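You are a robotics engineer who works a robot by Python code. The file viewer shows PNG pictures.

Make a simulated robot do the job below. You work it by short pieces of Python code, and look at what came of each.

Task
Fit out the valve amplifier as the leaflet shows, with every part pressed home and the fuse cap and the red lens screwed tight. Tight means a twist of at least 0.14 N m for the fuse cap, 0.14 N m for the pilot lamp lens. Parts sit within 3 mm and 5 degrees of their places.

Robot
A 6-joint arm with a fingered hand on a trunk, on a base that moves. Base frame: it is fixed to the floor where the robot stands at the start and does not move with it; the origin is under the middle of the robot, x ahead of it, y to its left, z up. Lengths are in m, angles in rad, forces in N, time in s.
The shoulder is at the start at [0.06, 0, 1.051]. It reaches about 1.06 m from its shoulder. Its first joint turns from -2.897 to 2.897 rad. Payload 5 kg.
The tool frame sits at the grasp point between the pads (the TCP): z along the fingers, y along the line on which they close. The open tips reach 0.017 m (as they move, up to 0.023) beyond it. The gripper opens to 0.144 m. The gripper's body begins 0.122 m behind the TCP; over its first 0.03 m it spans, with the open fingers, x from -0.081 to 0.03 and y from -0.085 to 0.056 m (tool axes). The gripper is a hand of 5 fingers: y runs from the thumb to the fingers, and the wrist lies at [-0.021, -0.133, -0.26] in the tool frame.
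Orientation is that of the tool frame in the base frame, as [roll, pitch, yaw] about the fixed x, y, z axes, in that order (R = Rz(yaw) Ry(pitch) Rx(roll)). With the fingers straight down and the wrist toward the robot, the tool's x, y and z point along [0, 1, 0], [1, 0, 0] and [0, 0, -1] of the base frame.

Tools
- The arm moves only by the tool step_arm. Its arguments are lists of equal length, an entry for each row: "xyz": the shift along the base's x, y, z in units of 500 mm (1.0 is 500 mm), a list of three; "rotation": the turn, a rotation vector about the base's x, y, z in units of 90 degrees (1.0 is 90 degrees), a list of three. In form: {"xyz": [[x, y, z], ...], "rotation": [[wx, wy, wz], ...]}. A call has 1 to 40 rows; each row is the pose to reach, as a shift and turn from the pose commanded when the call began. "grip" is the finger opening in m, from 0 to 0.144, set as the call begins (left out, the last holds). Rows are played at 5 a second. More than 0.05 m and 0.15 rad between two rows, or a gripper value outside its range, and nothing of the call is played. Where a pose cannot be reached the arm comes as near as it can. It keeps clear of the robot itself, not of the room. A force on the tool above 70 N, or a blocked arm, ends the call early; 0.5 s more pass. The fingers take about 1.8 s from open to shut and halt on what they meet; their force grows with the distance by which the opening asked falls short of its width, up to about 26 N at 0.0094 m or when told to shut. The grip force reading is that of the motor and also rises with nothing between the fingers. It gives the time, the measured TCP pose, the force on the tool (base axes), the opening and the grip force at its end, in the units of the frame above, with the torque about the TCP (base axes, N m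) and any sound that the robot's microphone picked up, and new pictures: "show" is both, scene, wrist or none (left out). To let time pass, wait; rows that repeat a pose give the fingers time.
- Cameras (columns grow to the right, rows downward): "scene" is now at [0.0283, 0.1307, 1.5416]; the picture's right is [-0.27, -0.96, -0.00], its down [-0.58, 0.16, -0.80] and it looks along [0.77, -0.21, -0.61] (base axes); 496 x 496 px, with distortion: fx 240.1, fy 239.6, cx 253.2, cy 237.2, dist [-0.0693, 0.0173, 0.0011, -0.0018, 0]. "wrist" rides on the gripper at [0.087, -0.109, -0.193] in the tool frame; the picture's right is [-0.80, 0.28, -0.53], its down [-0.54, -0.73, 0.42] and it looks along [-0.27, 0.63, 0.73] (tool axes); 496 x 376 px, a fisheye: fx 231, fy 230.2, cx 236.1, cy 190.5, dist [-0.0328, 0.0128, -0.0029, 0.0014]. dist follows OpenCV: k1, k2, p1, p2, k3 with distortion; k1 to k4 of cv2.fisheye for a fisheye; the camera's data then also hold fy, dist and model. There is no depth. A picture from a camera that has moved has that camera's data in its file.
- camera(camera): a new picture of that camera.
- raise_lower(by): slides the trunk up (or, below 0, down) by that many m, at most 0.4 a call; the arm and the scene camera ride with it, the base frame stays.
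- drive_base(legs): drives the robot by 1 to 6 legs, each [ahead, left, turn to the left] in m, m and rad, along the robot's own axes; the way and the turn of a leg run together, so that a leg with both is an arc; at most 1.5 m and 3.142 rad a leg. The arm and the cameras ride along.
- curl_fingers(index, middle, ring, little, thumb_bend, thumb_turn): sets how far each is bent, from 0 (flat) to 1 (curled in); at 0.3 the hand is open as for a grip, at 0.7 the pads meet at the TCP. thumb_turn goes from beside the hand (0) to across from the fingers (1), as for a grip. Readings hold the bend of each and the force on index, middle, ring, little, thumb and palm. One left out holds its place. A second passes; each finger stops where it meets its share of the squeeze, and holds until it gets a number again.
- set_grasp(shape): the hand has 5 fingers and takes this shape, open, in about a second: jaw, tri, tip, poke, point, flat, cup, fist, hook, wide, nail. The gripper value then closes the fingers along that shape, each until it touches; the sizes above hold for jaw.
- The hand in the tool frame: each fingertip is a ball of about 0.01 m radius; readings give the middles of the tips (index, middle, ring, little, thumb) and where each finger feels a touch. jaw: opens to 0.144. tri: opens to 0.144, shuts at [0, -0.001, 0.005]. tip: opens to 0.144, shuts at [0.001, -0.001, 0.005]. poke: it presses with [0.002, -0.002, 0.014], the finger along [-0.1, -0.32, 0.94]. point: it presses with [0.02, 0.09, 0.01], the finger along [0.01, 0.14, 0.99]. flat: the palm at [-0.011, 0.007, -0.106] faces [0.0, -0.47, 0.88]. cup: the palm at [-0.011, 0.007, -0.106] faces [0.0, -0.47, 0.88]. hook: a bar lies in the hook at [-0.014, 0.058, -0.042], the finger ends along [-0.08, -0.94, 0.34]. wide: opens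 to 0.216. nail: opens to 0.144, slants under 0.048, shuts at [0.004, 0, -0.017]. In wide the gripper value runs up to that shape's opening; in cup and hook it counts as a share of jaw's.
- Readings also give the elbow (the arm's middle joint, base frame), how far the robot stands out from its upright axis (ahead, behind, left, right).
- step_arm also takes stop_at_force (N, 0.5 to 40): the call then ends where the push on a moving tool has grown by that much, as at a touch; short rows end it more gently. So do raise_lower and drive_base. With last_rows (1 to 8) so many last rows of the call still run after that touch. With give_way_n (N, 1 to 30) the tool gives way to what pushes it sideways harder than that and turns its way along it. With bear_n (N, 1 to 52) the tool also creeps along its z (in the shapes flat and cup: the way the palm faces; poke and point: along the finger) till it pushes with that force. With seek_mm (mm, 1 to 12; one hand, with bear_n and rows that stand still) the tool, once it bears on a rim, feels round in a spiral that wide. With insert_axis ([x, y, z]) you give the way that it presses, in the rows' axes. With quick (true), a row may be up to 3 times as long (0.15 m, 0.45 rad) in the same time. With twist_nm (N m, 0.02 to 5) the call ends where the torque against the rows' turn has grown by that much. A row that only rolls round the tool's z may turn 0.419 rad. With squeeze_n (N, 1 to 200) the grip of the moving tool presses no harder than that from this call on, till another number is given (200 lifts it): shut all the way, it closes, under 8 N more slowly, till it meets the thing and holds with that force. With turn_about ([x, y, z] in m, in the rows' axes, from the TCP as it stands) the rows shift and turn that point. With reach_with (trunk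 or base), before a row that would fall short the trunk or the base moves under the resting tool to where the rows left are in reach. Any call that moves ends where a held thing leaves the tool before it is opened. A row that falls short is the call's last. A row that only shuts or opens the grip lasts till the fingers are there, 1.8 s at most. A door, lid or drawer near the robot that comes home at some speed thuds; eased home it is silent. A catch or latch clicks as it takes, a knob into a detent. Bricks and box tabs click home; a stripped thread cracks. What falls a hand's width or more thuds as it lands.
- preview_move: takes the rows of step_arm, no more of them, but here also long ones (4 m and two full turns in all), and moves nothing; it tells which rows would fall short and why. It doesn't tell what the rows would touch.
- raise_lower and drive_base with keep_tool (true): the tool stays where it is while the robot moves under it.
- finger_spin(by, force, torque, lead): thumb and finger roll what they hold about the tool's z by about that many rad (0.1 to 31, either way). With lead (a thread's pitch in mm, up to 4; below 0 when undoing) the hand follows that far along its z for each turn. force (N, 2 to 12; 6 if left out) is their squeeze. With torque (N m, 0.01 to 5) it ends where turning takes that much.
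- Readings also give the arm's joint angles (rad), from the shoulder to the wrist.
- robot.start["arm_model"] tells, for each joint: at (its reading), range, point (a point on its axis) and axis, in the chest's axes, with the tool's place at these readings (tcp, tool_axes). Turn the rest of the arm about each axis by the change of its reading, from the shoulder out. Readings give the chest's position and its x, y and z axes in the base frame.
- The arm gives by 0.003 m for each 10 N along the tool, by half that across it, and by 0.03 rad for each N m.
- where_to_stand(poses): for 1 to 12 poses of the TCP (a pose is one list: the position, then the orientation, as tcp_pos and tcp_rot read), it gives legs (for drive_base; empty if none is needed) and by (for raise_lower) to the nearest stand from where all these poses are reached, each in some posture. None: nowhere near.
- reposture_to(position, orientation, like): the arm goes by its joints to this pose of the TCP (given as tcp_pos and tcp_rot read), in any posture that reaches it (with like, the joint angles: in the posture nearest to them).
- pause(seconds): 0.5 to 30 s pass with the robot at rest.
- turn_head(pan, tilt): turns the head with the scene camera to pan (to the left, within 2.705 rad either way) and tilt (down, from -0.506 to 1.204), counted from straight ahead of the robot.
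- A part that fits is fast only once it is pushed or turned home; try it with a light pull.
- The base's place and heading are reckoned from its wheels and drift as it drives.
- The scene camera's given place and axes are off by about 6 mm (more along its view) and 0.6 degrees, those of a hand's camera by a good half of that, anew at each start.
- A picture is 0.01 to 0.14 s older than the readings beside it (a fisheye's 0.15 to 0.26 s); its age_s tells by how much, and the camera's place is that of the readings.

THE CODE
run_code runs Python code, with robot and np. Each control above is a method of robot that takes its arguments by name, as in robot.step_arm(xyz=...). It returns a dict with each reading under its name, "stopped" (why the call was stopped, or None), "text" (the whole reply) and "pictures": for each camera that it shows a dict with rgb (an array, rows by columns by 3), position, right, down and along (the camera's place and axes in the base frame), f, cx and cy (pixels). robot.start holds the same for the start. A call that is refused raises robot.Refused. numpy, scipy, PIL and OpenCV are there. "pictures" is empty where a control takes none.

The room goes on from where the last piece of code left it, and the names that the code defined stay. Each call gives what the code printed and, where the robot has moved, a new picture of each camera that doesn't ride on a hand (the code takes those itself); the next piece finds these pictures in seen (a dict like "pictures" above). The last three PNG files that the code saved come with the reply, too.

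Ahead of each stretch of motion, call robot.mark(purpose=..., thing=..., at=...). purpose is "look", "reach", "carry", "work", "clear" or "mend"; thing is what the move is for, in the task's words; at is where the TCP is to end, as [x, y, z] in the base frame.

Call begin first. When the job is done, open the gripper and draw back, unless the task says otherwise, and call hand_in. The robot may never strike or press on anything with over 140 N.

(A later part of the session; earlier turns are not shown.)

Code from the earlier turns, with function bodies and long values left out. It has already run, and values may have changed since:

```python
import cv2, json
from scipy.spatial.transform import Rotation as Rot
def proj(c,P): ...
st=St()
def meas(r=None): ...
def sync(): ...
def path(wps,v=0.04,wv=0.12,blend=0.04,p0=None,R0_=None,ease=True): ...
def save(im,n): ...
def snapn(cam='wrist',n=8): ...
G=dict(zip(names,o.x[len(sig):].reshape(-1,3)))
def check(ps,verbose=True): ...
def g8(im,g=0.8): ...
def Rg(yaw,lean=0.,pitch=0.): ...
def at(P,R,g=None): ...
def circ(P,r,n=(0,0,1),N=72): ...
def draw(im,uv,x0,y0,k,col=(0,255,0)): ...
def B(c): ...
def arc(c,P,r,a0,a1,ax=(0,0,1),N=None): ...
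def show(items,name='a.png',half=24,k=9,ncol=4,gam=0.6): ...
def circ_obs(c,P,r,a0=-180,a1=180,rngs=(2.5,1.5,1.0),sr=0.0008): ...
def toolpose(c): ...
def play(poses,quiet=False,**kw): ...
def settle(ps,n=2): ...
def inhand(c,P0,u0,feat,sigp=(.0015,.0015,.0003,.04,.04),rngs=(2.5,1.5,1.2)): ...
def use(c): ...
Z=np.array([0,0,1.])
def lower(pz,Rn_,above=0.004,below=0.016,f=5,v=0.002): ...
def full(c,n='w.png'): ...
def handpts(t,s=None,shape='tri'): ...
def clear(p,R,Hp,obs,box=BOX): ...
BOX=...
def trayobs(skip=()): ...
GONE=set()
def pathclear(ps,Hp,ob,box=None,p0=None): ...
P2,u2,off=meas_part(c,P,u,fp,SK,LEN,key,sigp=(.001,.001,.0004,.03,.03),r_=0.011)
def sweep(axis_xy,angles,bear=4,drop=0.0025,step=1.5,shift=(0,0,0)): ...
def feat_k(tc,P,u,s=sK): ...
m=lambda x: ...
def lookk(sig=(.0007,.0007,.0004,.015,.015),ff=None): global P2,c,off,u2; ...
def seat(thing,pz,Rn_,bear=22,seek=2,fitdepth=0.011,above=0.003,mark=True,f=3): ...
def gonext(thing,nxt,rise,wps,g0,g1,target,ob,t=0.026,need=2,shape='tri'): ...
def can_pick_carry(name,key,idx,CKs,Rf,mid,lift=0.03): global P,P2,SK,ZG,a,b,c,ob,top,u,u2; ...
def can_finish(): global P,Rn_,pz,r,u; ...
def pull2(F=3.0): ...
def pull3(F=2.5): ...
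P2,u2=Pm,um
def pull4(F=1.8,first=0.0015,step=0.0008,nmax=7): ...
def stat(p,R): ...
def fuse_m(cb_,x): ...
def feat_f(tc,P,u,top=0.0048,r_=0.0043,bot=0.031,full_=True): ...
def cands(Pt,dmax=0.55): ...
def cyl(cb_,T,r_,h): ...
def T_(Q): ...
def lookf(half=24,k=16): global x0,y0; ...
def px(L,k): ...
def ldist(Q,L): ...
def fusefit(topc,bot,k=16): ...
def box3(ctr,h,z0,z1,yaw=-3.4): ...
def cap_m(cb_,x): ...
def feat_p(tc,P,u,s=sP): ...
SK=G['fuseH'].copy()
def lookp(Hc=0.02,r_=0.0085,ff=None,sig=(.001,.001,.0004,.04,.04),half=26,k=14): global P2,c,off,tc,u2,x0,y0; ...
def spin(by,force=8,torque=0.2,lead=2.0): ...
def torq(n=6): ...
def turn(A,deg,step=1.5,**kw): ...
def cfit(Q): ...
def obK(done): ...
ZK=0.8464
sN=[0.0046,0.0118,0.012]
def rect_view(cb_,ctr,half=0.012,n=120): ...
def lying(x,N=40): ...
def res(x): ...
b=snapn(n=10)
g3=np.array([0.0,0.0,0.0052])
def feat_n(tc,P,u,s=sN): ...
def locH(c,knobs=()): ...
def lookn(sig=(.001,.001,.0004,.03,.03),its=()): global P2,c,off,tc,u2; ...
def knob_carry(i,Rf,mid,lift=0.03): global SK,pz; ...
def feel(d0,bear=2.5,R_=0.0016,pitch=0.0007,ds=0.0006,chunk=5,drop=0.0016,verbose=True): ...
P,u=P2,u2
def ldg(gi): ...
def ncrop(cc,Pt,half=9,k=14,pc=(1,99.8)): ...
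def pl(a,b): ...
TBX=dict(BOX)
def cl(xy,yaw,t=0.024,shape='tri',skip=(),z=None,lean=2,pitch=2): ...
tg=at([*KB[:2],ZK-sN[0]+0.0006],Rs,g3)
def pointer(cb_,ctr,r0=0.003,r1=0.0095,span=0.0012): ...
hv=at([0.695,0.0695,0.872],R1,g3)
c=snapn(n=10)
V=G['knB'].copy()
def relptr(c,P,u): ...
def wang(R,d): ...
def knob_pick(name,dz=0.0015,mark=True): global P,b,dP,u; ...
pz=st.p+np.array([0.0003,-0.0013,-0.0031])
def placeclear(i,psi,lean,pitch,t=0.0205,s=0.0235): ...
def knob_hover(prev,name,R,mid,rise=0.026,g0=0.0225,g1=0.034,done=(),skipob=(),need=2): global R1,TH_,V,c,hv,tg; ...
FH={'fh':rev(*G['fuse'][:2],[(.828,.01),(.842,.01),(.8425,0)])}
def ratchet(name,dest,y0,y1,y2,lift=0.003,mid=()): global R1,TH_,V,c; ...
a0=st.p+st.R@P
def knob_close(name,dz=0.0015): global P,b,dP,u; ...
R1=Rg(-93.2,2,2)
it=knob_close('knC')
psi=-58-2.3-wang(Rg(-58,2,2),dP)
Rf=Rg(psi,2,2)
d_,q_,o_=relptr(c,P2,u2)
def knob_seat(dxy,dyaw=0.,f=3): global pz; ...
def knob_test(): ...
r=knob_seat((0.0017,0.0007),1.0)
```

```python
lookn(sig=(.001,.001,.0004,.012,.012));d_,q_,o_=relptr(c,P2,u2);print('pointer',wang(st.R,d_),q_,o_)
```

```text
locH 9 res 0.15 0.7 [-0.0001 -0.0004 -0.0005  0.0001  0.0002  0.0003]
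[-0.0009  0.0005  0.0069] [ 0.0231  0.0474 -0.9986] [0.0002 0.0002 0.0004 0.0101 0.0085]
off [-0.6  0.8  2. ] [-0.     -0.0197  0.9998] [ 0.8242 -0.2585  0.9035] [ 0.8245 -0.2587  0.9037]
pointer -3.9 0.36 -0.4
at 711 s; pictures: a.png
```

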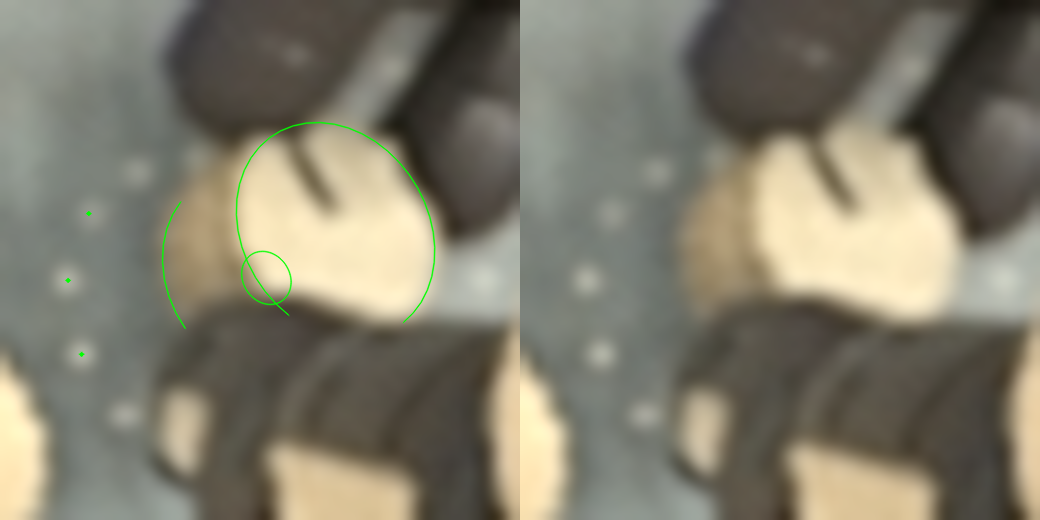

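```python
def ease(d,dyaw=0.,bear=3.5,n=3,hold=2):
    sync();z0=st.p[2];A=np.r_[SK[:2],0];ps=[]
    for i in range(1,n+1):
        Rz=Rot.from_euler('z',dyaw*i/n,degrees=True).as_matrix();ps.append((A+Rz@(st.p-A)+np.r_[d[:2],0]*i/n,Rz@st.R))
    r=play(ps+[ps[-1]]*hold,bear_n=bear,insert_axis=[0,0,-1]);print('sank',round((z0-meas()[0][2])*1e3,1));sync();return r
r=ease(np.array([-0.0006,0.0009]),1.2,hold=3)
```

```text
stopped: None | time_s=712.4 tcp_pos=[0.8237, -0.2577, 0.9028] tcp_rot=[3.109, -0.03, 0.626] force=[-1.0, -2.1, 2.8] mean force=[-1.08, -1.36, 3.35] wrist_torque=[-0.03, 0.02, 0.03] width=0.0131 gripper_force=25.7 finger forces=[10.9, 17.1, 0.0, 0.0, 24.6, 0.0]
    touch : [[0.0078, 0.0087, 0.0046], [-0.0088, 0.011, 0.0063], None, None, [0.0005, -0.012, 0.0034]]
sank 0.9
at 712 s; pictures: scene
```

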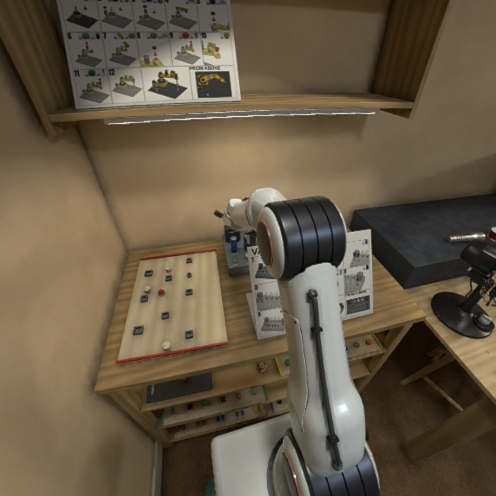

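```python
r=ease(np.array([-0.0002,-0.0003]),0,bear=9,n=1,hold=4)
```

```text
stopped: None | time_s=713.5 tcp_pos=[0.8247, -0.2569, 0.8953] tcp_rot=[3.107, -0.031, 0.625] force=[-3.3, -2.3, 7.1] mean force=[-1.04, -1.93, 2.07] wrist_torque=[-0.07, 0.04, -0.04] width=0.0129 gripper_force=26.0 finger forces=[10.7, 18.6, 0.1, 0.0, 25.6, 0.0]
    touch : [[0.0082, 0.0085, 0.0044], [-0.0087, 0.0111, 0.006], None, None, [0.0005, -0.0117, 0.0041]]
    heard : snap
sank 7.5
at 714 s; pictures: scene
```

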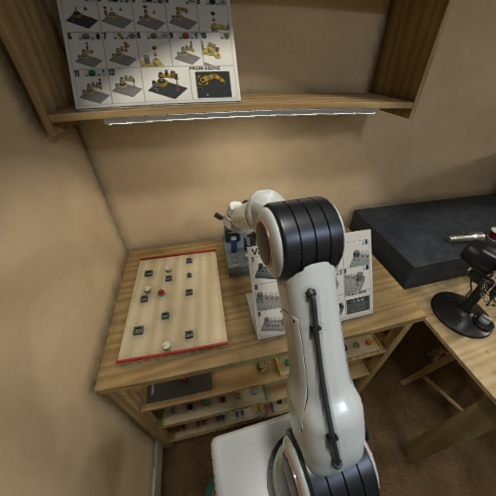

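```python
ok=pull4(F=1.2,first=0.003,step=0.0008,nmax=5);print(ok);assert ok
KN=[0,1]
for y_ in(-60,-65,-70): print(y_,stat(*at([*G['knE'][:2],0.8433],Rg(y_,2,2),g3)),stat(*at([*G['knE'][:2],0.89],Rg(y_,2,2),g3)),cl(G['knE'],y_,t=0.029,skip=('knE',)))
o=obK([0,1]);o.pop('s1');print(clear(st.p,st.R,handpts(0.0195,0.023),o,BOX),clear(st.p,st.R,handpts(0.0165,0.0203),o,BOX))
```

```text
pull 0.2 [-1.71, -2.32, 2.84] [-1.5, -2.4, 2.9] None
 pull 0.3 [-1.42, -2.46, 0.55] [-0.4, -2.7, 0.1] None
 pull 0.4 [-0.3, -2.31, -1.71] [-0.3, -2.6, -2.9] None
True
-60 (211, 20, np.float64(0.0), array([-1.19,  1.63,  1.29])) (218, 20, np.float64(0.0), array([-1.21,  1.72,  1.2 ])) (np.float64(15.4), 'cB')
-65 (208, 18, np.float64(0.0), array([-1.23,  1.78,  1.25])) (213, 18, np.float64(0.0), array([-1.28,  1.88,  1.14])) (np.float64(17.9), 'cB')
-70 (202, 10, np.float64(1.0), array([-1.35,  2.03,  1.09])) (208, 10, np.float64(5.0), array([-1.36,  2.05,  1.07])) (np.float64(19.5), 'pB')
(np.float64(-0.000910308567314071), 'pre1') (np.float64(0.0004714335160763035), 'pre1')
at 716 s; pictures: scene
```

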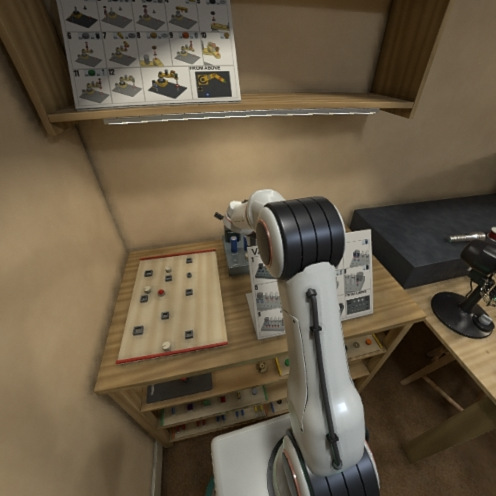

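```python
def yawof(R): return float(np.degrees(np.arctan2(R[1,1],R[0,1])))
def knob_next(i,name,R,mid,g0=0.0198,g1=0.034,yawup=-60,hz=0.872):
    global R1,c,V,hv,tg,TH_
    sync();p_=st.p.copy();R_=st.R.copy();y0=yawof(R_)
    Rr=lambda f:Rot.from_euler('z',(yawup-y0)*f,degrees=True).as_matrix()@R_
    up=[(p_,Rr(0.1)),(p_+[0,0,0.001],Rr(0.4)),(p_+[0,0,0.005],Rr(0.8)),(p_+[-0.0005,0,0.012],Rr(1)),(p_+[-0.001,0,0.02],Rr(1))]
    R1=R;V=G[name].copy();V[2]=ZK;hv=at([V[0],V[1],hz],R1,g3);tg=at([V[0],V[1],ZK-sN[0]+0.0015],R1,g3);assert check([tg],False)
    ps=settle(path([(p_+[-0.006,0.002,0.036],Rr(1))]+mid+[(hv[0]+[0,0,0.018],R1),hv],p0=up[-1][0],R0_=up[-1][1],v=0.04,blend=0.02),2)
    o=obK(list(range(i+1)));o.update(trayobs());o2={k:v for k,v in o.items() if k!=f's{i}'}
    print('up',[round(clear(p,R,handpts(0.0185,0.0225),o2,BOX)[0]*1e3,1) for p,R in up])
    p0_,R0_=st.p,st.R;st.p,st.R=up[-1];pc=pathclear(ps,handpts(0.026,0.029),o,TBX);st.p,st.R=p0_,R0_;print('way',pc);assert pc[0]>2 and check(up+ps)
    n0=len(st.log);robot.mark(purpose='clear',thing='knob',at=list(map(float,up[-1][0])));r=play(up,grip=g0,quiet=True);print(r['force'],r['finger forces'],r['stopped'])
    robot.mark(purpose='reach',thing='knob',at=list(map(float,tg[0])));r=play(ps,grip=g1);print('heard',[L.get('heard') for L in st.log[n0:]])
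    c=snapn(n=10);use(c);uv,rr,it=circ_obs(c,V,0.0118,a0=-300,a1=60);print(name,it[1],V,rr);V[:2]=it[1][:2];pt=pointer(B(c),V);TH_=(pt[0]+pt[1])/2;print('pointer',pt);return it
it=knob_next(1,'knE',Rg(-62,2,2),[(np.array([0.806,-0.17,0.95]),Rg(-61,2,2)),(np.array([0.835,-0.03,0.94]),Rg(-62,2,2))])
show([it],half=30,k=10);full(c)
```

```text
up [np.float64(-0.2), np.float64(0.8), np.float64(2.9), np.float64(5.4), np.float64(7.7)]
way (np.float64(6.9), 'pre1', 0)
n=20 leaf 0.032 wall 0.020 shelf 0.146 ikerr 0.0000 dqmax 0.21 qend [-0.55  1.13  0.    0.62 -1.22  1.74  1.22] ['every row is in reach']
[-0.4, -0.6, -0.6] [0.1, 0.0, 0.0, 0.0, 0.0, 0.1] None
stopped: None | time_s=720.5 tcp_pos=[0.8822, 0.1147, 0.8777] tcp_rot=[3.102, -0.04, 0.487] force=[0.2, 0.3, -0.6] mean force=[0.17, 0.42, -0.22] wrist_torque=[0.0, 0.02, 0.01] width=0.0333 gripper_force=0.0 finger forces=[0.1, 0.0, 0.0, 0.1, 0.0, 0.1]
heard [None, None]
knE [0.8839 0.1134 0.8464] [0.8832 0.1136 0.8464] 0.011647421285254091
pointer (np.float64(296.0), np.float64(299.0), np.float64(-0.4), 0.38)
at 721 s; pictures: scene, a.png, w.png
```

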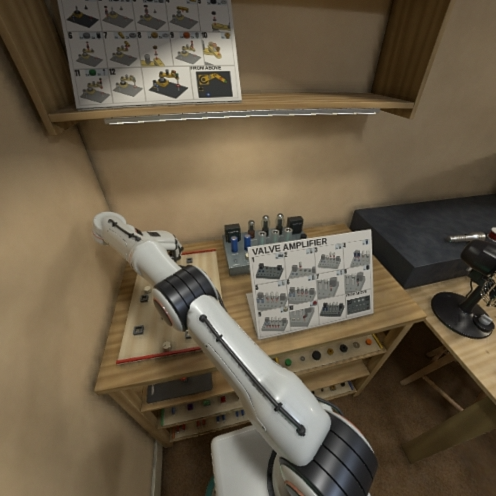

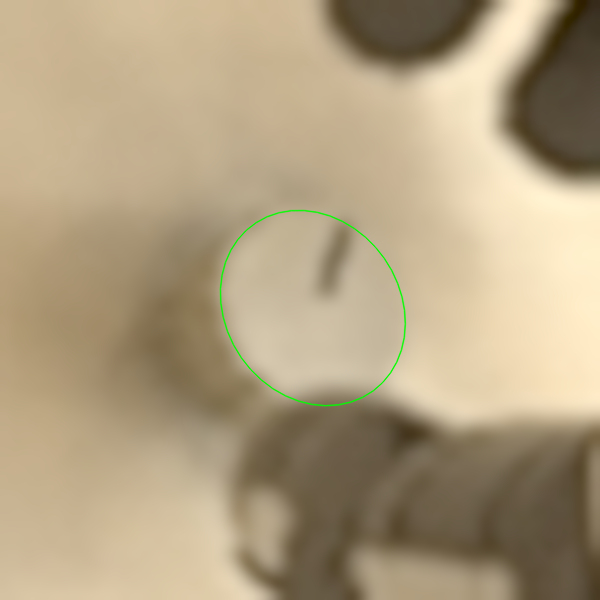

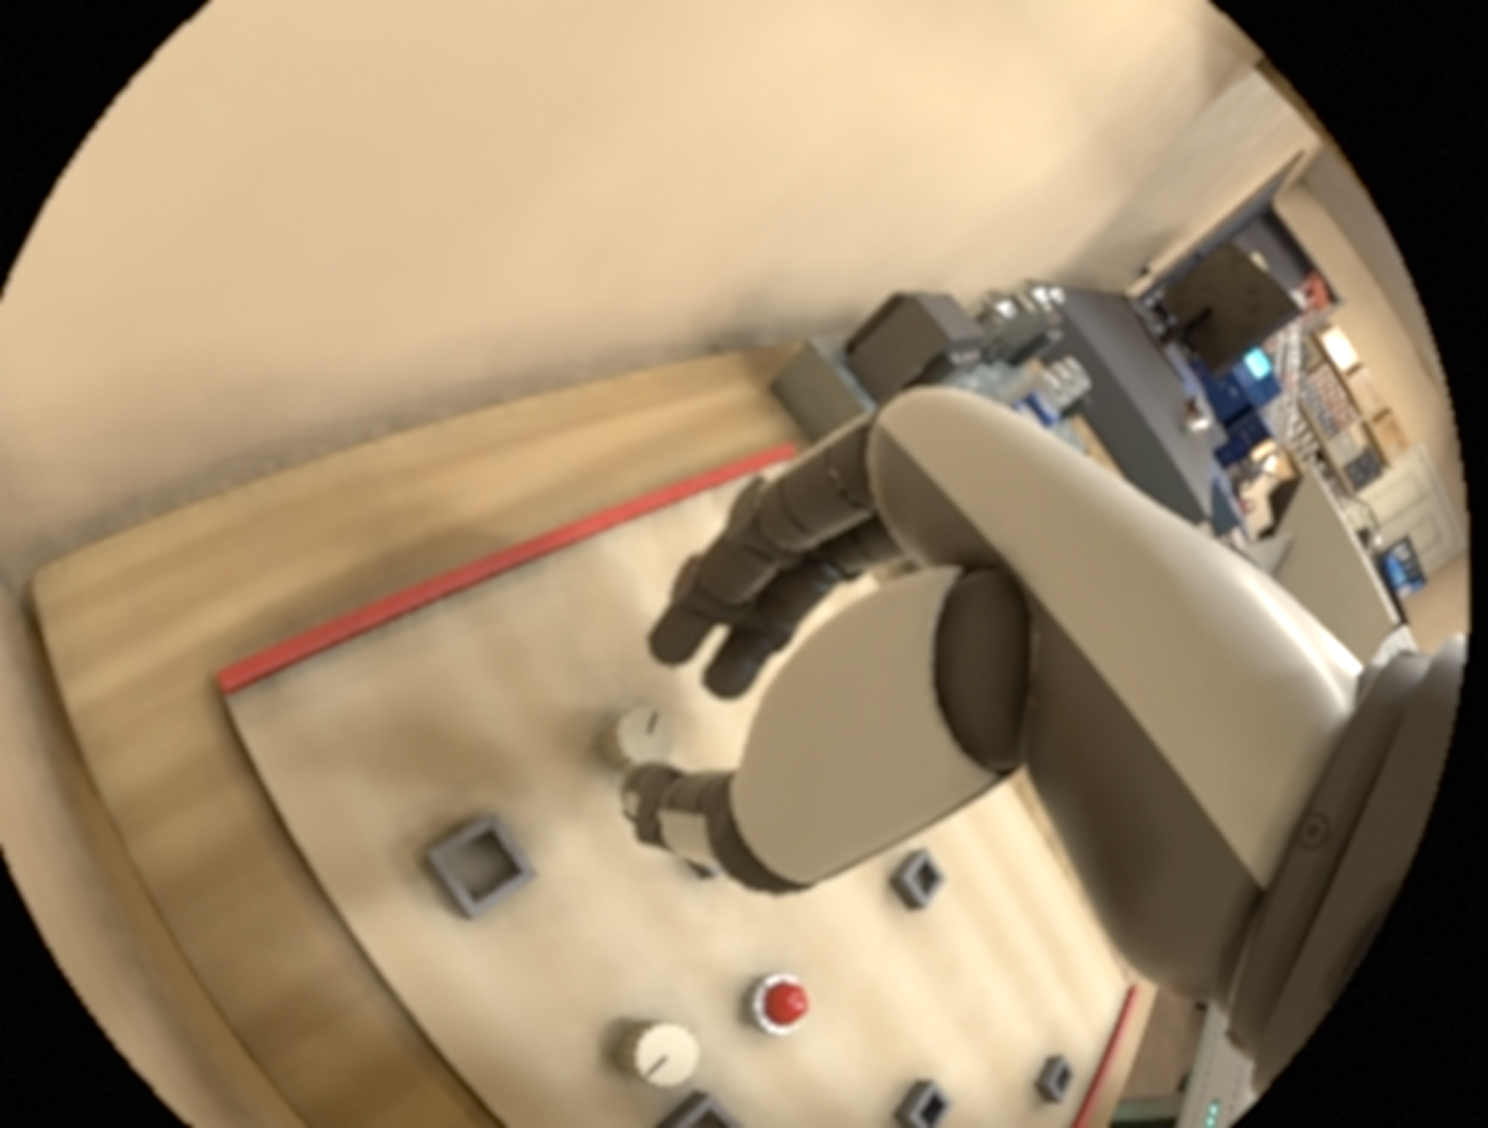

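```python
V[:2]=[0.8836,0.1134]
it0=knob_pick('knE',dz=0.0008,mark=False)
rel=wang(st.R,dP)-yawof(st.R);print('rel',rel)
y1=-30;y2=y1-(60.5-rel);print(y2)
mid=[(st.p+[-0.001,-0.008,0.018],Rg(-60,2,2)),(np.array([0.862,-0.008,st.p[2]+0.018]),Rg(-33,2,2))]
it=ratchet('knE',(0.858,-0.022),-62,y1,y2,lift=0.008,mid=mid);show([it0,it],half=30,k=10)
```

```text
[0.8825, 0.1137, 0.8475] [0.8834 0.1135 0.8478] [0.9, 0.1, -0.3] [0.0, 0.0, 0.0, 0.1, 0.1, 0.1]
stopped: None | time_s=723.3 tcp_pos=[0.8826, 0.1136, 0.8473] tcp_rot=[3.109, -0.035, 0.488] force=[-0.4, 0.5, 0.3] mean force=[-0.19, 0.09, 0.49] wrist_torque=[0.0, 0.01, 0.02] width=0.0161 gripper_force=2.7 finger forces=[1.7, 2.1, 0.1, 0.0, 3.3, 0.0]
    touch : [[0.0069, 0.012, 0.0055], [-0.0071, 0.0119, 0.006], None, None, [-0.0009, -0.0104, 0.0052]]
[[0.0126, 0.0185, 0.0059], [-0.0118, 0.019, 0.0066], [-0.0353, -0.0092, -0.0847], [-0.0505, -0.0102, -0.0942], [0.0003, -0.0198, 0.0038]]
P0 [0.0005 0.0005 0.006 ] P [0.0001 0.0021 0.0058] [ 0.0362  0.0309 -0.9989]
pointer -59.8 0.35 0.0 at place yaw -58: -55.8
rel 2.2882136221496054
-88.21178637785039
n=10 leaf 0.115 wall 0.021 shelf 0.204 ikerr 0.0000 dqmax 0.21 qend [-0.32  0.64  0.    1.57 -1.07  0.73  1.33] ['every row is in reach']
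(np.float64(11.4), 'fh', 5)
[0.8569, -0.0233, 0.8472] [ 0.8558 -0.0211  0.8477] [0.5, 0.3, 0.0] [4.3, 4.7, 0.0, 0.0, 7.6, 0.1]
n=15 leaf 0.115 wall 0.093 shelf 0.206 ikerr 0.0000 dqmax 0.14 qend [-0.4   1.05  0.    0.83 -1.22  1.85  1.49] ['every row is in reach']
(np.float64(8.9), 'fh', 8)
[0.8594, -0.0231, 0.8495] [ 0.8578 -0.0218  0.8495] [-0.5, -0.1, 0.0] [0.1, 0.0, 0.1, 0.0, 0.0, 0.1]
knE [ 0.8597 -0.0227  0.8464] [ 0.858  -0.022   0.8464] 0.011720303840356727
pointer (np.float64(328.0), np.float64(331.0), np.float64(-0.4), 0.4)
at 730 s; pictures: scene, a.png
```

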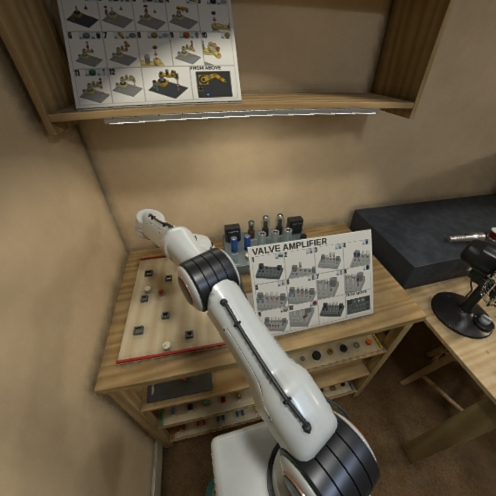

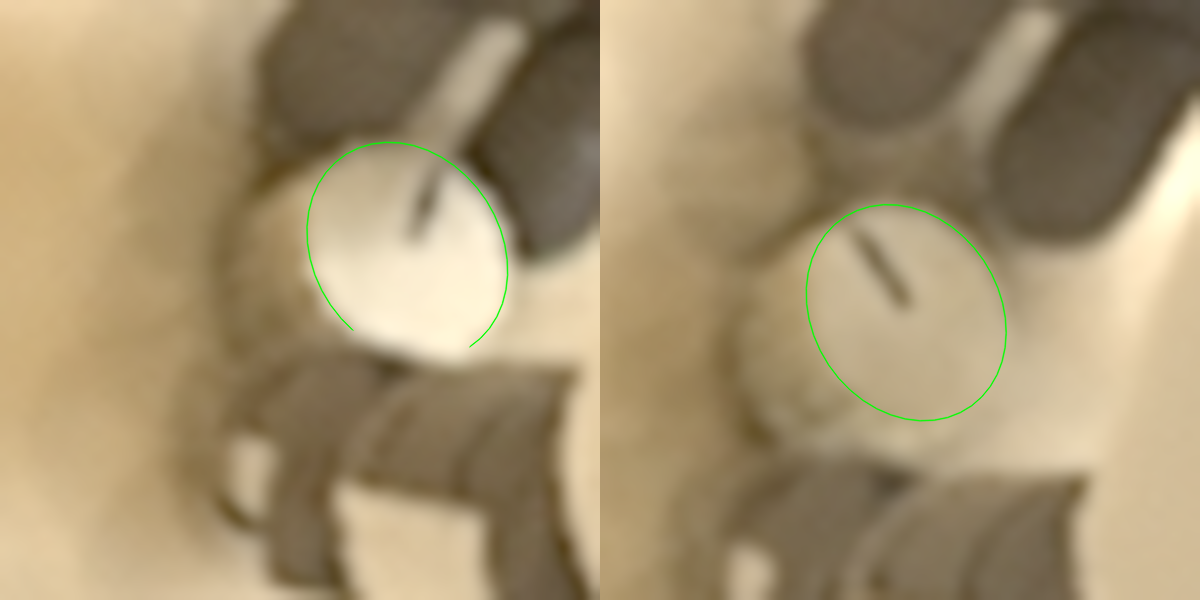

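```python
R1=Rg(-90.3,2,2);it=knob_close('knE')
psi=-58-2.3-wang(Rg(-58,2,2),dP)+1.0;assert -65<psi<-56
Rf=Rg(psi,2,2)
r=knob_carry(2,Rf,[(np.array([0.83,-0.08,0.93]),Rg(-78,2,2)),(np.array([0.803,-0.18,0.943]),Rg(-63,2,2))],lift=0.025)
lookn(sig=(.001,.001,.0004,.012,.012),its=[it]);d_,q_,o_=relptr(c,P2,u2);print('pointer',wang(st.R,d_),q_,o_)
```

```text
stopped: None | time_s=731.6 tcp_pos=[0.8597, -0.0223, 0.8493] tcp_rot=[3.109, -0.034, -0.003] force=[-0.3, -0.5, 0.2] mean force=[0.18, -0.48, 0.51] wrist_torque=[0.03, 0.0, 0.0] width=0.0147 gripper_force=2.5 finger forces=[1.1, 2.8, 0.0, 0.0, 4.3, 0.0]
    touch : [[0.0065, 0.0102, 0.0055], [-0.0071, 0.0107, 0.0059], None, None, [0.0003, -0.0114, 0.0049]]
[[0.0119, 0.018, 0.0056], [-0.0128, 0.0177, 0.0052], [-0.035, -0.0099, -0.0833], [-0.051, -0.0109, -0.0921], [-0.0003, -0.0213, 0.0048]] [ 0.8595 -0.0225  0.8485]
P0 [0.0002 0.0011 0.0073] P [0.     0.001  0.0072] [ 0.0339  0.0319 -0.9989]
pointer -35.0 0.37 0.2 place yaw wanted: -57.5
clearance (np.float64(7.8), 'pre2', 12)
n=15 leaf 0.039 wall 0.087 shelf 0.148 ikerr 0.0000 dqmax 0.22 qend [ 0.07  0.48  0.    1.65 -1.05  0.84  1.28] ['every row is in reach']
stopped: None | time_s=735.1 tcp_pos=[0.8218, -0.3079, 0.9095] tcp_rot=[3.11, -0.037, 0.58] force=[1.0, 0.0, 0.1] mean force=[0.06, -0.06, -0.07] wrist_torque=[-0.01, 0.03, 0.0] width=0.0134 gripper_force=18.4 finger forces=[7.8, 10.1, 0.1, 0.0, 17.5, 0.0]
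    touch : [[0.0084, 0.0108, 0.0047], [-0.0078, 0.011, 0.0058], None, None, [0.0003, -0.0098, 0.0058]]
[[0.0131, 0.015, 0.0049], [-0.0132, 0.0178, 0.0064], [-0.0354, -0.0056, -0.0925], [-0.053, -0.0081, -0.0998], [0.0001, -0.0191, 0.0035]]
locH 17 res 0.23 1.19 [-0.     -0.0009 -0.0008 -0.0002  0.     -0.0009]
[-0.0004  0.002   0.007 ] [ 0.0343  0.0271 -0.999 ] [0.0002 0.0002 0.0004 0.0101 0.0093]
off [-0.7  3.6 -3.1] [-0.0046  0.0024  1.    ] [ 0.8213 -0.3079  0.9087] [ 0.8218 -0.3079  0.9095]
pointer -2.9 0.35 -0.6
at 735 s; pictures: scene, a.png
```

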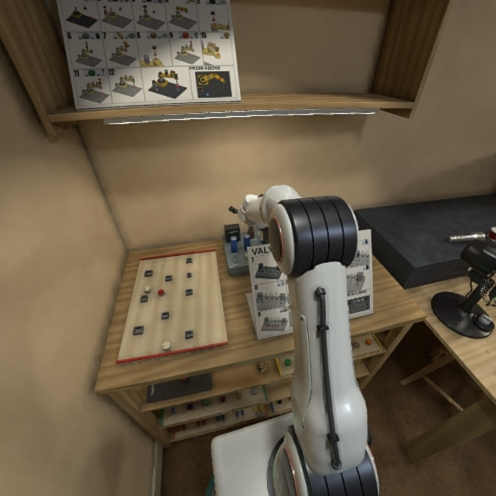

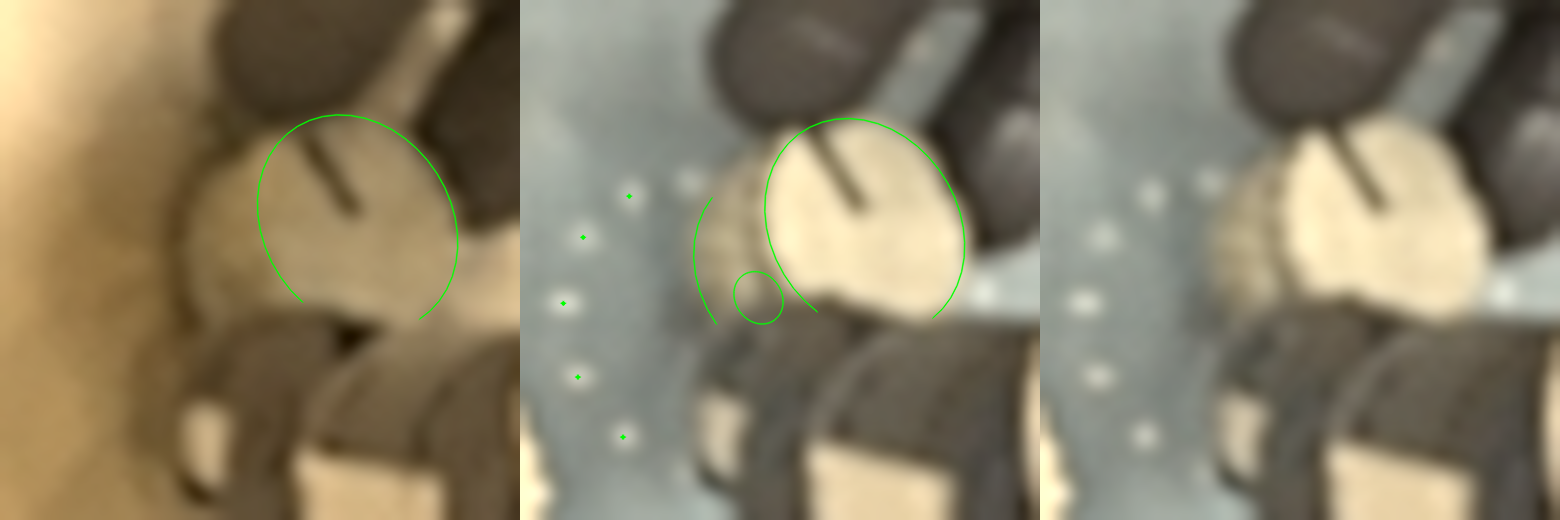

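```python
r=knob_seat((-0.0007,0.0035),0.3,f=4)
if r.get('heard')=='snap': print(knob_test())
else: lookn(sig=(.001,.001,.0004,.012,.012));d_,q_,o_=relptr(c,P2,u2);print('pointer',wang(st.R,d_),q_,o_)
```

```text
stopped: stopped in row 8: the force on the tool changed by as much as was asked; the commanded pose now lies on the row's line, as far along as the tool got | time_s=737.1 tcp_pos=[0.8202, -0.304, 0.9041] tcp_rot=[3.11, -0.035, 0.587] force=[-0.8, -1.6, -0.8] wrist_torque=[-0.03, 0.02, -0.01] width=0.0134 gripper_force=25.8 finger forces=[12.8, 16.5, 0.0, 0.0, 24.5, 0.1]
    touch : [[0.008, 0.0113, 0.0048], [-0.0084, 0.0125, 0.0068], None, None, [-0.0011, -0.0107, 0.004]]
depth mm 1.4 side [-0.4  0.4]
meas-target [-0.9  0.4 -2.3]
locH 16 res 0.26 0.83 [ 0.0004 -0.0009 -0.0015  0.0005 -0.0002  0.    ]
[-0.0006  0.0023  0.007 ] [ 0.0452  0.0268 -0.9986] [0.0002 0.0002 0.0004 0.0103 0.0095]
off [0.1 0.9 3.7] [0.0061 0.009  0.9999] [ 0.8206 -0.3048  0.9018] [ 0.8202 -0.304   0.9041]
pointer 0.6 0.4 -0.6
at 737 s; pictures: scene, a.png
```

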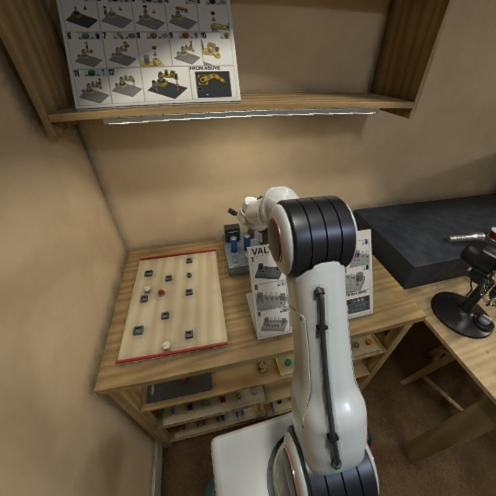

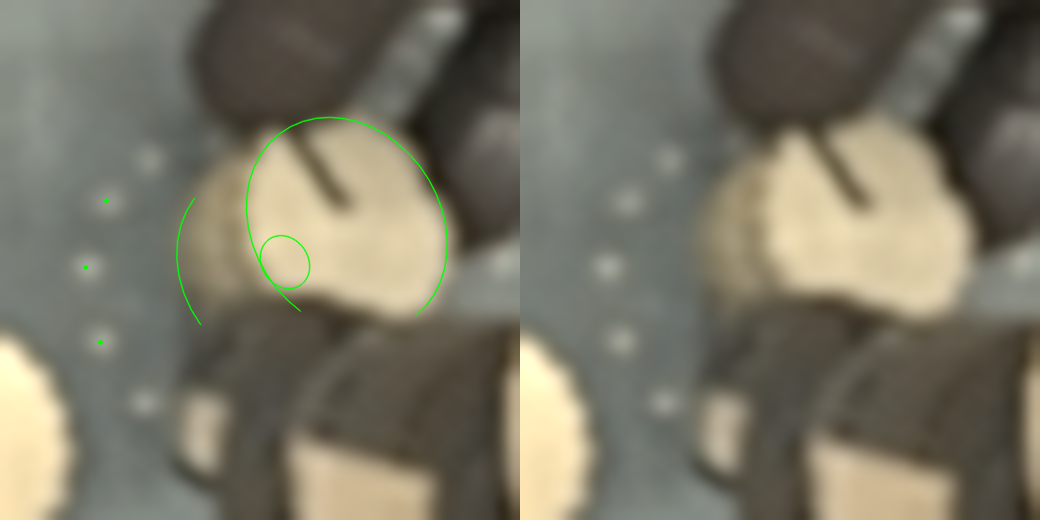

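```python
r=ease(np.array([-0.0001,-0.0003]),-2.0,bear=9,n=2,hold=4)
if r.get('heard')=='snap': ok=pull4(F=1.2,first=0.0038,step=0.0008,nmax=5);print(ok)
```

```text
stopped: None | time_s=738.4 tcp_pos=[0.8209, -0.3044, 0.8943] tcp_rot=[3.106, -0.034, 0.555] force=[-1.9, -2.3, 7.8] mean force=[-2.31, -2.03, 6.45] wrist_torque=[-0.06, 0.01, -0.04] width=0.0135 gripper_force=26.2 finger forces=[12.7, 18.0, 0.1, 0.0, 25.8, 0.0]
    touch : [[0.0083, 0.0111, 0.005], [-0.0079, 0.0113, 0.0061], None, None, [-0.0012, -0.0098, 0.004]]
    heard : snap
sank 9.8
 pull 0.3 [-1.86, -2.4, 3.0] [-1.9, -1.6, 3.6] None
 pull 0.3 [-2.04, -2.41, 3.09] [-2.3, -2.2, 2.6] None
 pull 0.4 [-1.29, -2.07, 0.95] [-0.2, -3.0, 1.5] None
 pull 0.6 [0.15, -1.89, -1.4] [-0.3, -2.4, -1.6] None
True
at 741 s; pictures: scene
```

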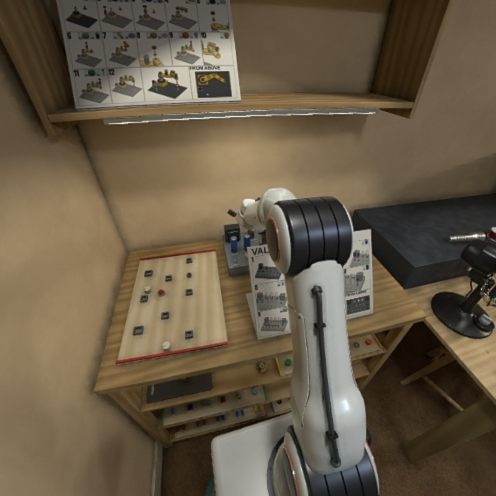

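```python
KN=[0,1,2]
it=knob_next(2,'knD',Rg(35,2,2),[(np.array([0.803,-0.19,0.95]),Rg(-60,2,2)),(np.array([0.795,-0.03,0.935]),Rg(-35,2,2)),(np.array([0.79,0.12,0.91]),Rg(12,2,2))],g1=0.031,yawup=-60)
show([it],half=30,k=10);full(c);cD=c
```

```text
up [np.float64(4.6), np.float64(4.8), np.float64(5.5), np.float64(8.0), np.float64(10.6)]
way (np.float64(9.2), 'pre2', 0)
n=27 leaf 0.033 wall 0.074 shelf 0.150 ikerr 0.0000 dqmax 0.31 qend [-0.44  0.59  0.    1.56  0.31  0.4  -0.6 ] ['every row is in reach']
[0.5, 0.1, -0.2] [0.0, 0.0, 0.0, 0.0, 0.0, 0.0] None
stopped: None | time_s=748.2 tcp_pos=[0.7905, 0.1921, 0.8787] tcp_rot=[3.111, -0.039, 2.178] force=[0.8, 0.2, 0.8] mean force=[0.02, 0.06, -0.13] wrist_torque=[0.01, 0.03, 0.0] width=0.0301 gripper_force=0.0 finger forces=[0.0, 0.1, 0.0, 0.0, 0.0, 0.1]
heard [None, None]
knD [0.7909 0.1902 0.8464] [0.7902 0.1896 0.8464] 0.011817741550200704
pointer (np.float64(89.0), np.float64(90.0), np.float64(-0.2), 0.33)
at 748 s; pictures: scene, a.png, w.png
```

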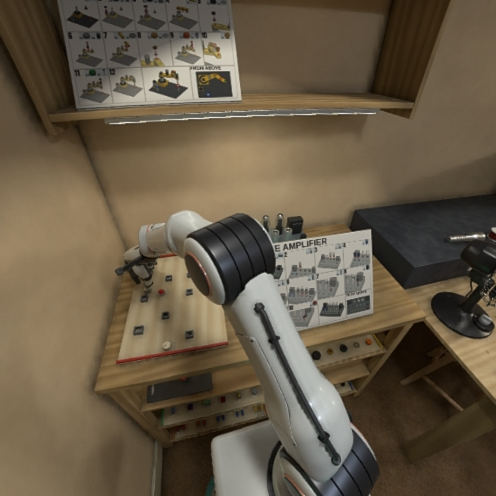

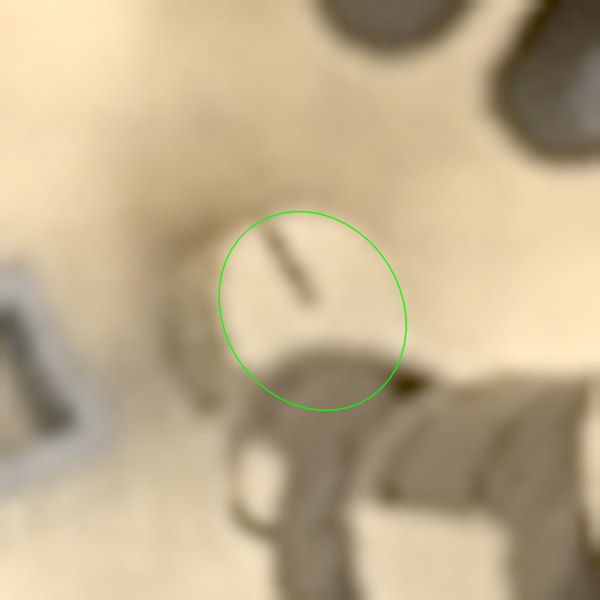

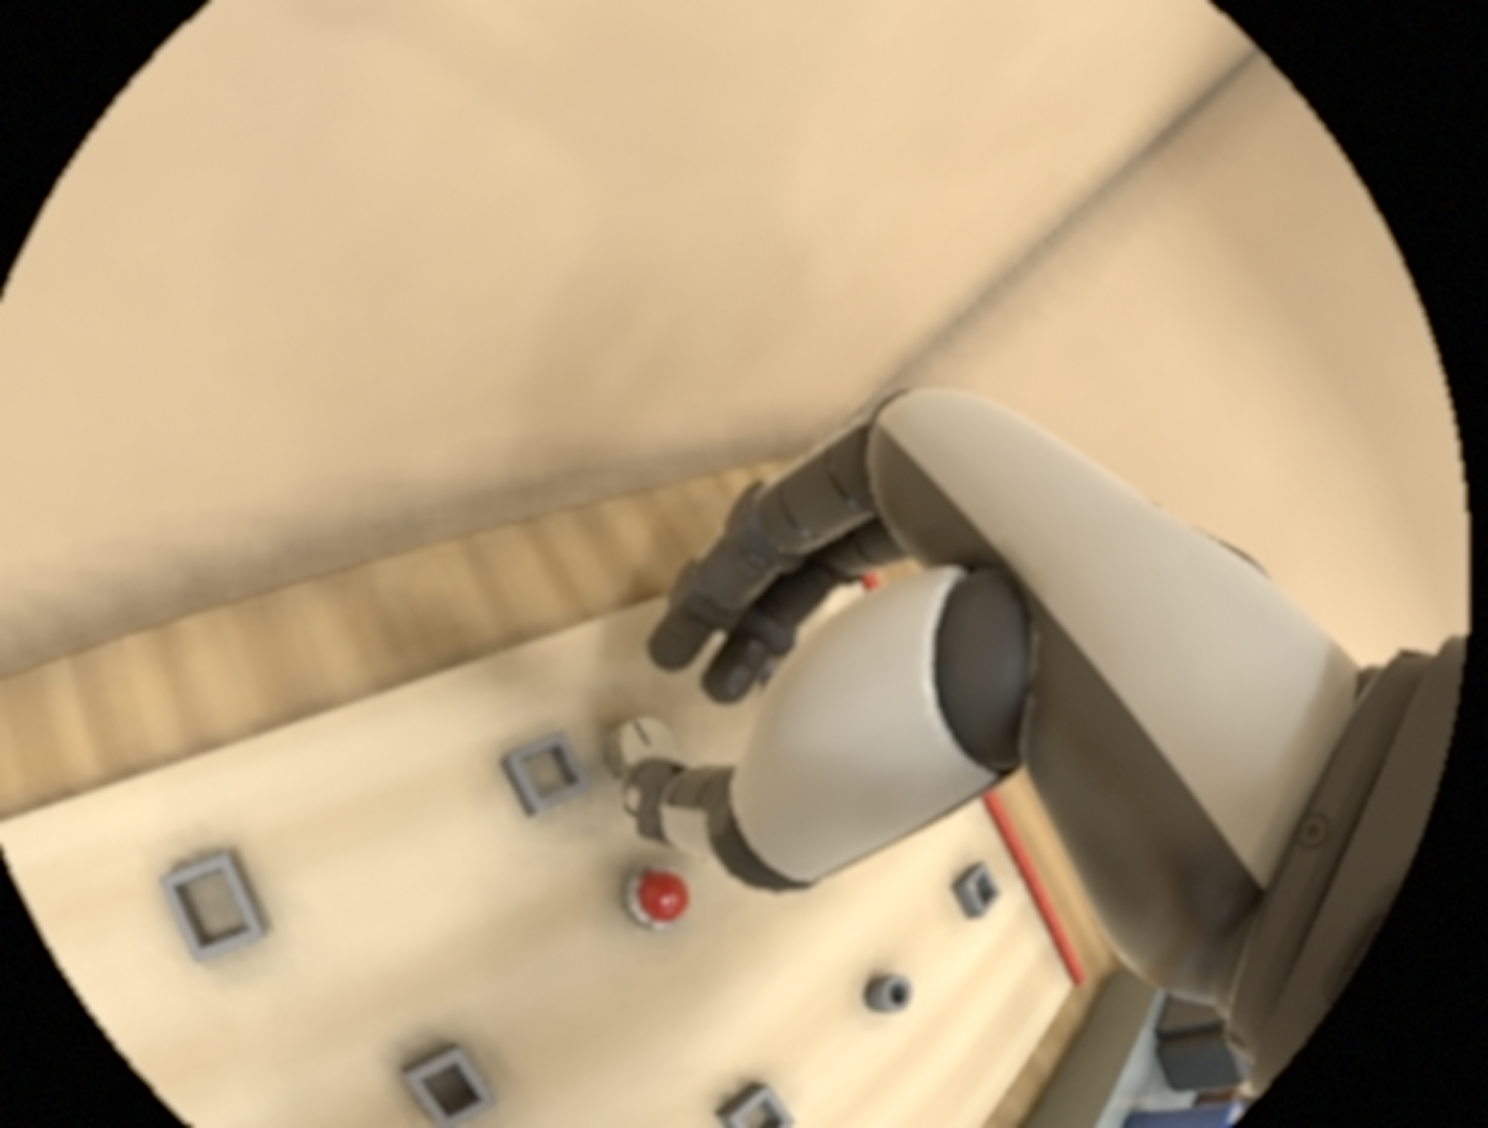

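```python
R1=Rg(38,2,2);print(cl(V,38,t=0.0275,skip=('knD',),z=0.8433))
it=knob_pick('knD',dz=0.0012,mark=False)
psi=-58-2.3-wang(Rg(-58,2,2),dP);print(psi);assert -62<psi<-46
Rf=Rg(psi,2,2)
r=knob_carry(3,Rf,[(np.array([0.795,0.13,0.9]),Rg(18,2,2)),(np.array([0.797,-0.02,0.925]),Rg(-32,2,2)),(np.array([0.803,-0.17,0.945]),Rg(-56,2,2)),(np.array([0.803,-0.29,0.945]),Rg(-55,2,2))],lift=0.024)
lookn(sig=(.001,.001,.0004,.012,.012),its=[it]);d_,q_,o_=relptr(c,P2,u2);print('pointer',wang(st.R,d_),q_,o_)
```

```text
(np.float64(4.9), 'rectC')
[0.7921, 0.1891, 0.8489] [0.7909 0.19   0.8482] [0.0, -0.3, -0.8] [0.0, 0.0, 0.0, 0.0, 0.0, 0.0]
stopped: None | time_s=750.8 tcp_pos=[0.792, 0.1891, 0.8492] tcp_rot=[3.103, -0.032, 2.232] force=[0.4, 0.4, 0.0] mean force=[0.09, 0.09, 0.59] wrist_torque=[-0.02, 0.02, -0.01] width=0.0161 gripper_force=2.9 finger forces=[2.7, 1.8, 0.0, 0.0, 3.8, 0.0]
    touch : [[0.0079, 0.0107, 0.0054], [-0.0076, 0.0109, 0.0055], None, None, [-0.0004, -0.0114, 0.0051]]
[[0.0117, 0.0183, 0.0059], [-0.0121, 0.0175, 0.0061], [-0.0342, -0.01, -0.0838], [-0.0509, -0.0107, -0.0914], [-0.0002, -0.0216, 0.004]]
P0 [ 0.0009 -0.0002  0.0071] P [0.0005 0.0014 0.0071] [ 0.0323  0.0371 -0.9988]
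pointer 87.3 0.35 -0.4 at place yaw -58: -8.6
-51.699999999999996
clearance (np.float64(11.6), 'pre3', 23)
n=26 leaf 0.033 wall 0.072 shelf 0.156 ikerr 0.0000 dqmax 0.31 qend [ 0.17  0.46  0.    1.67 -0.97  0.69  1.14] ['every row is in reach']
stopped: None | time_s=757.0 tcp_pos=[0.8178, -0.3539, 0.9064] tcp_rot=[3.109, -0.038, 0.674] force=[0.4, 0.0, -0.8] mean force=[-0.02, 0.19, -0.34] wrist_torque=[-0.01, -0.04, -0.03] width=0.0137 gripper_force=25.9 finger forces=[13.5, 11.0, 0.0, 0.0, 24.0, 0.1]
    touch : [[0.0087, 0.0116, 0.0049], [-0.0078, 0.0117, 0.0054], None, None, [0.0, -0.0101, 0.0038]]
[[0.0142, 0.0163, 0.006], [-0.0129, 0.0166, 0.0048], [-0.0355, -0.0058, -0.0928], [-0.0525, -0.0079, -0.1002], [0.0003, -0.0179, 0.0042]]
locH 27 res 0.26 1.1 [ 0.0005 -0.0009  0.001  -0.001  -0.0004 -0.0022]
[0.0001 0.0023 0.007 ] [ 0.0302  0.0387 -0.9988] [0.0002 0.0002 0.0004 0.0099 0.0087]
off [-0.1  1.7 -2.4] [-0.0049 -0.0093  0.9999] [ 0.8182 -0.3543  0.9079] [ 0.8178 -0.3539  0.9064]
pointer 0.9 0.35 -0.2
at 757 s; pictures: scene, a.png
```

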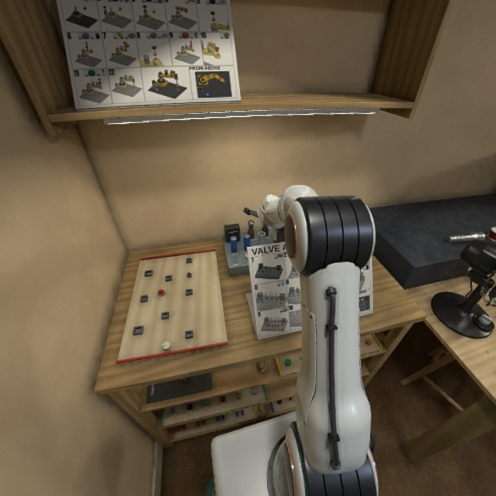

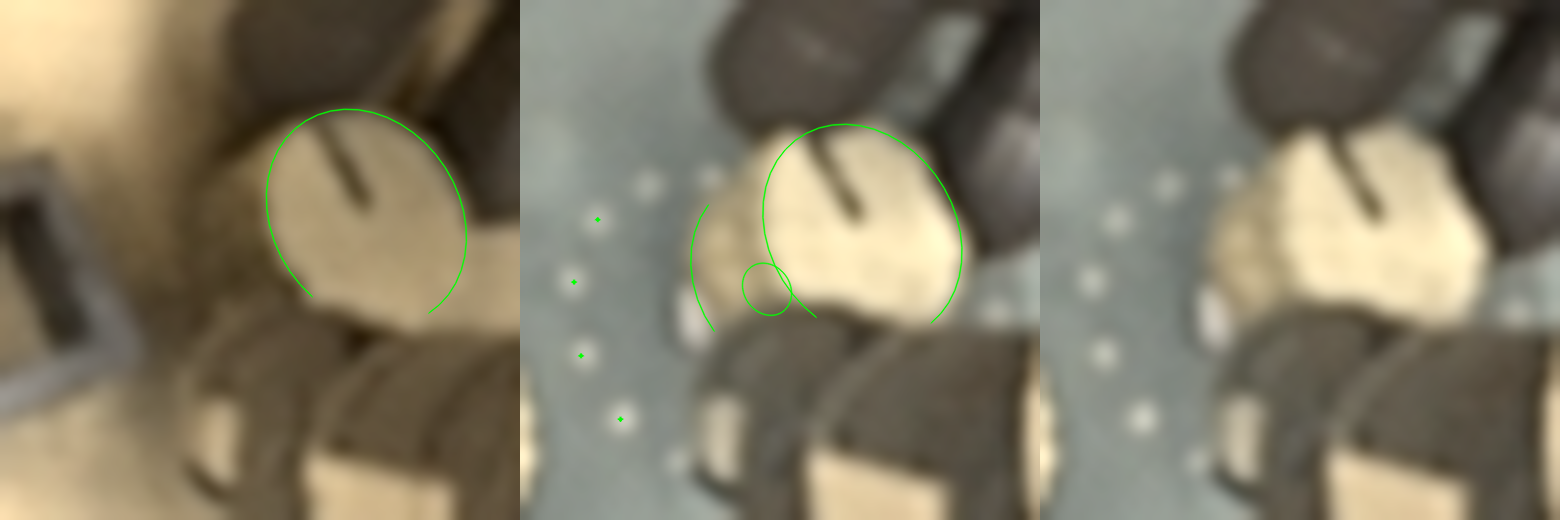

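```python
r=knob_seat((-0.0001,0.0012),-2.5,f=8)
if r.get('heard')=='snap': print(pull4(F=1.2,first=0.0012,step=0.0008,nmax=6))
else: lookn(sig=(.001,.001,.0004,.012,.012));d_,q_,o_=relptr(c,P2,u2);print('pointer',wang(st.R,d_),q_,o_)
```

```text
stopped: None | time_s=759.8 tcp_pos=[0.8183, -0.3529, 0.8954] tcp_rot=[3.106, -0.042, 0.63] force=[-0.6, -1.1, 6.6] wrist_torque=[0.0, -0.01, 0.0] width=0.0141 gripper_force=26.4 finger forces=[16.8, 14.2, 0.1, 0.0, 25.7, 0.0]
    touch : [[0.0081, 0.0115, 0.0052], [-0.0082, 0.0109, 0.0051], None, None, [-0.0004, -0.0112, 0.0039]]
    heard : snap
depth mm 10.1 side [0.2 0.2]
meas-target [ 0.5 -0.3 -8.6]
 pull 0.2 [1.13, -1.51, 4.24] [1.3, -2.0, 4.1] None
 pull 0.3 [0.43, -1.33, 2.57] [1.7, -0.9, 2.4] None
 pull 0.4 [1.14, -1.15, 0.6] [2.0, -1.4, 0.0] None
 pull 0.4 [0.41, -1.08, 0.2] [0.3, -0.6, 0.5] None
 pull 0.2 [0.54, -1.04, -1.71] [0.0, -0.4, -2.1] None
True
at 763 s; pictures: scene
```

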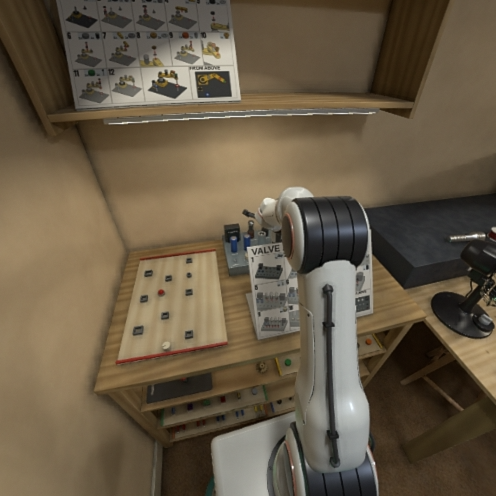

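```python
KN=[0,1,2,3]
ims=[]
for gi in (53,77,85,59):
    cc=ldg(gi);cc['cam']='wrist';uv=proj(cc,G['knA'])[0];print(gi,cc['position'].round(3),uv)
    x0=int(np.clip(uv[0]-40,0,416));y0=int(np.clip(uv[1]-40,0,296));im=g8(cv2.resize(cc['f32'][y0:y0+80,x0:x0+80],None,fx=8,fy=8,interpolation=cv2.INTER_CUBIC),0.9).copy()
    for x_,z_,col in[(0.525,0.836,(0,255,0)),(0.515,0.836,(0,0,255))]: draw(im,proj(cc,np.c_[np.full(20,x_),np.linspace(0.07,0.17,20),np.full(20,z_)]),x0,y0,8,col)
    draw(im,proj(cc,circ(np.r_[G['knA'][:2],ZK],0.0118)),x0,y0,8,(0,255,0));ims.append(im)
save(np.vstack([np.hstack(ims[:2]),np.hstack(ims[2:])]),'a.png')
```

```text
53 [0.426 0.048 1.076] [166.5051 215.4362]
77 [0.509 0.129 1.082] [110.3711 287.41  ]
85 [0.556 0.244 1.08 ] [235.6916 367.5274]
59 [ 0.6   -0.002  1.071] [ 27.9884 222.1871]
at 763 s; pictures: a.png
```

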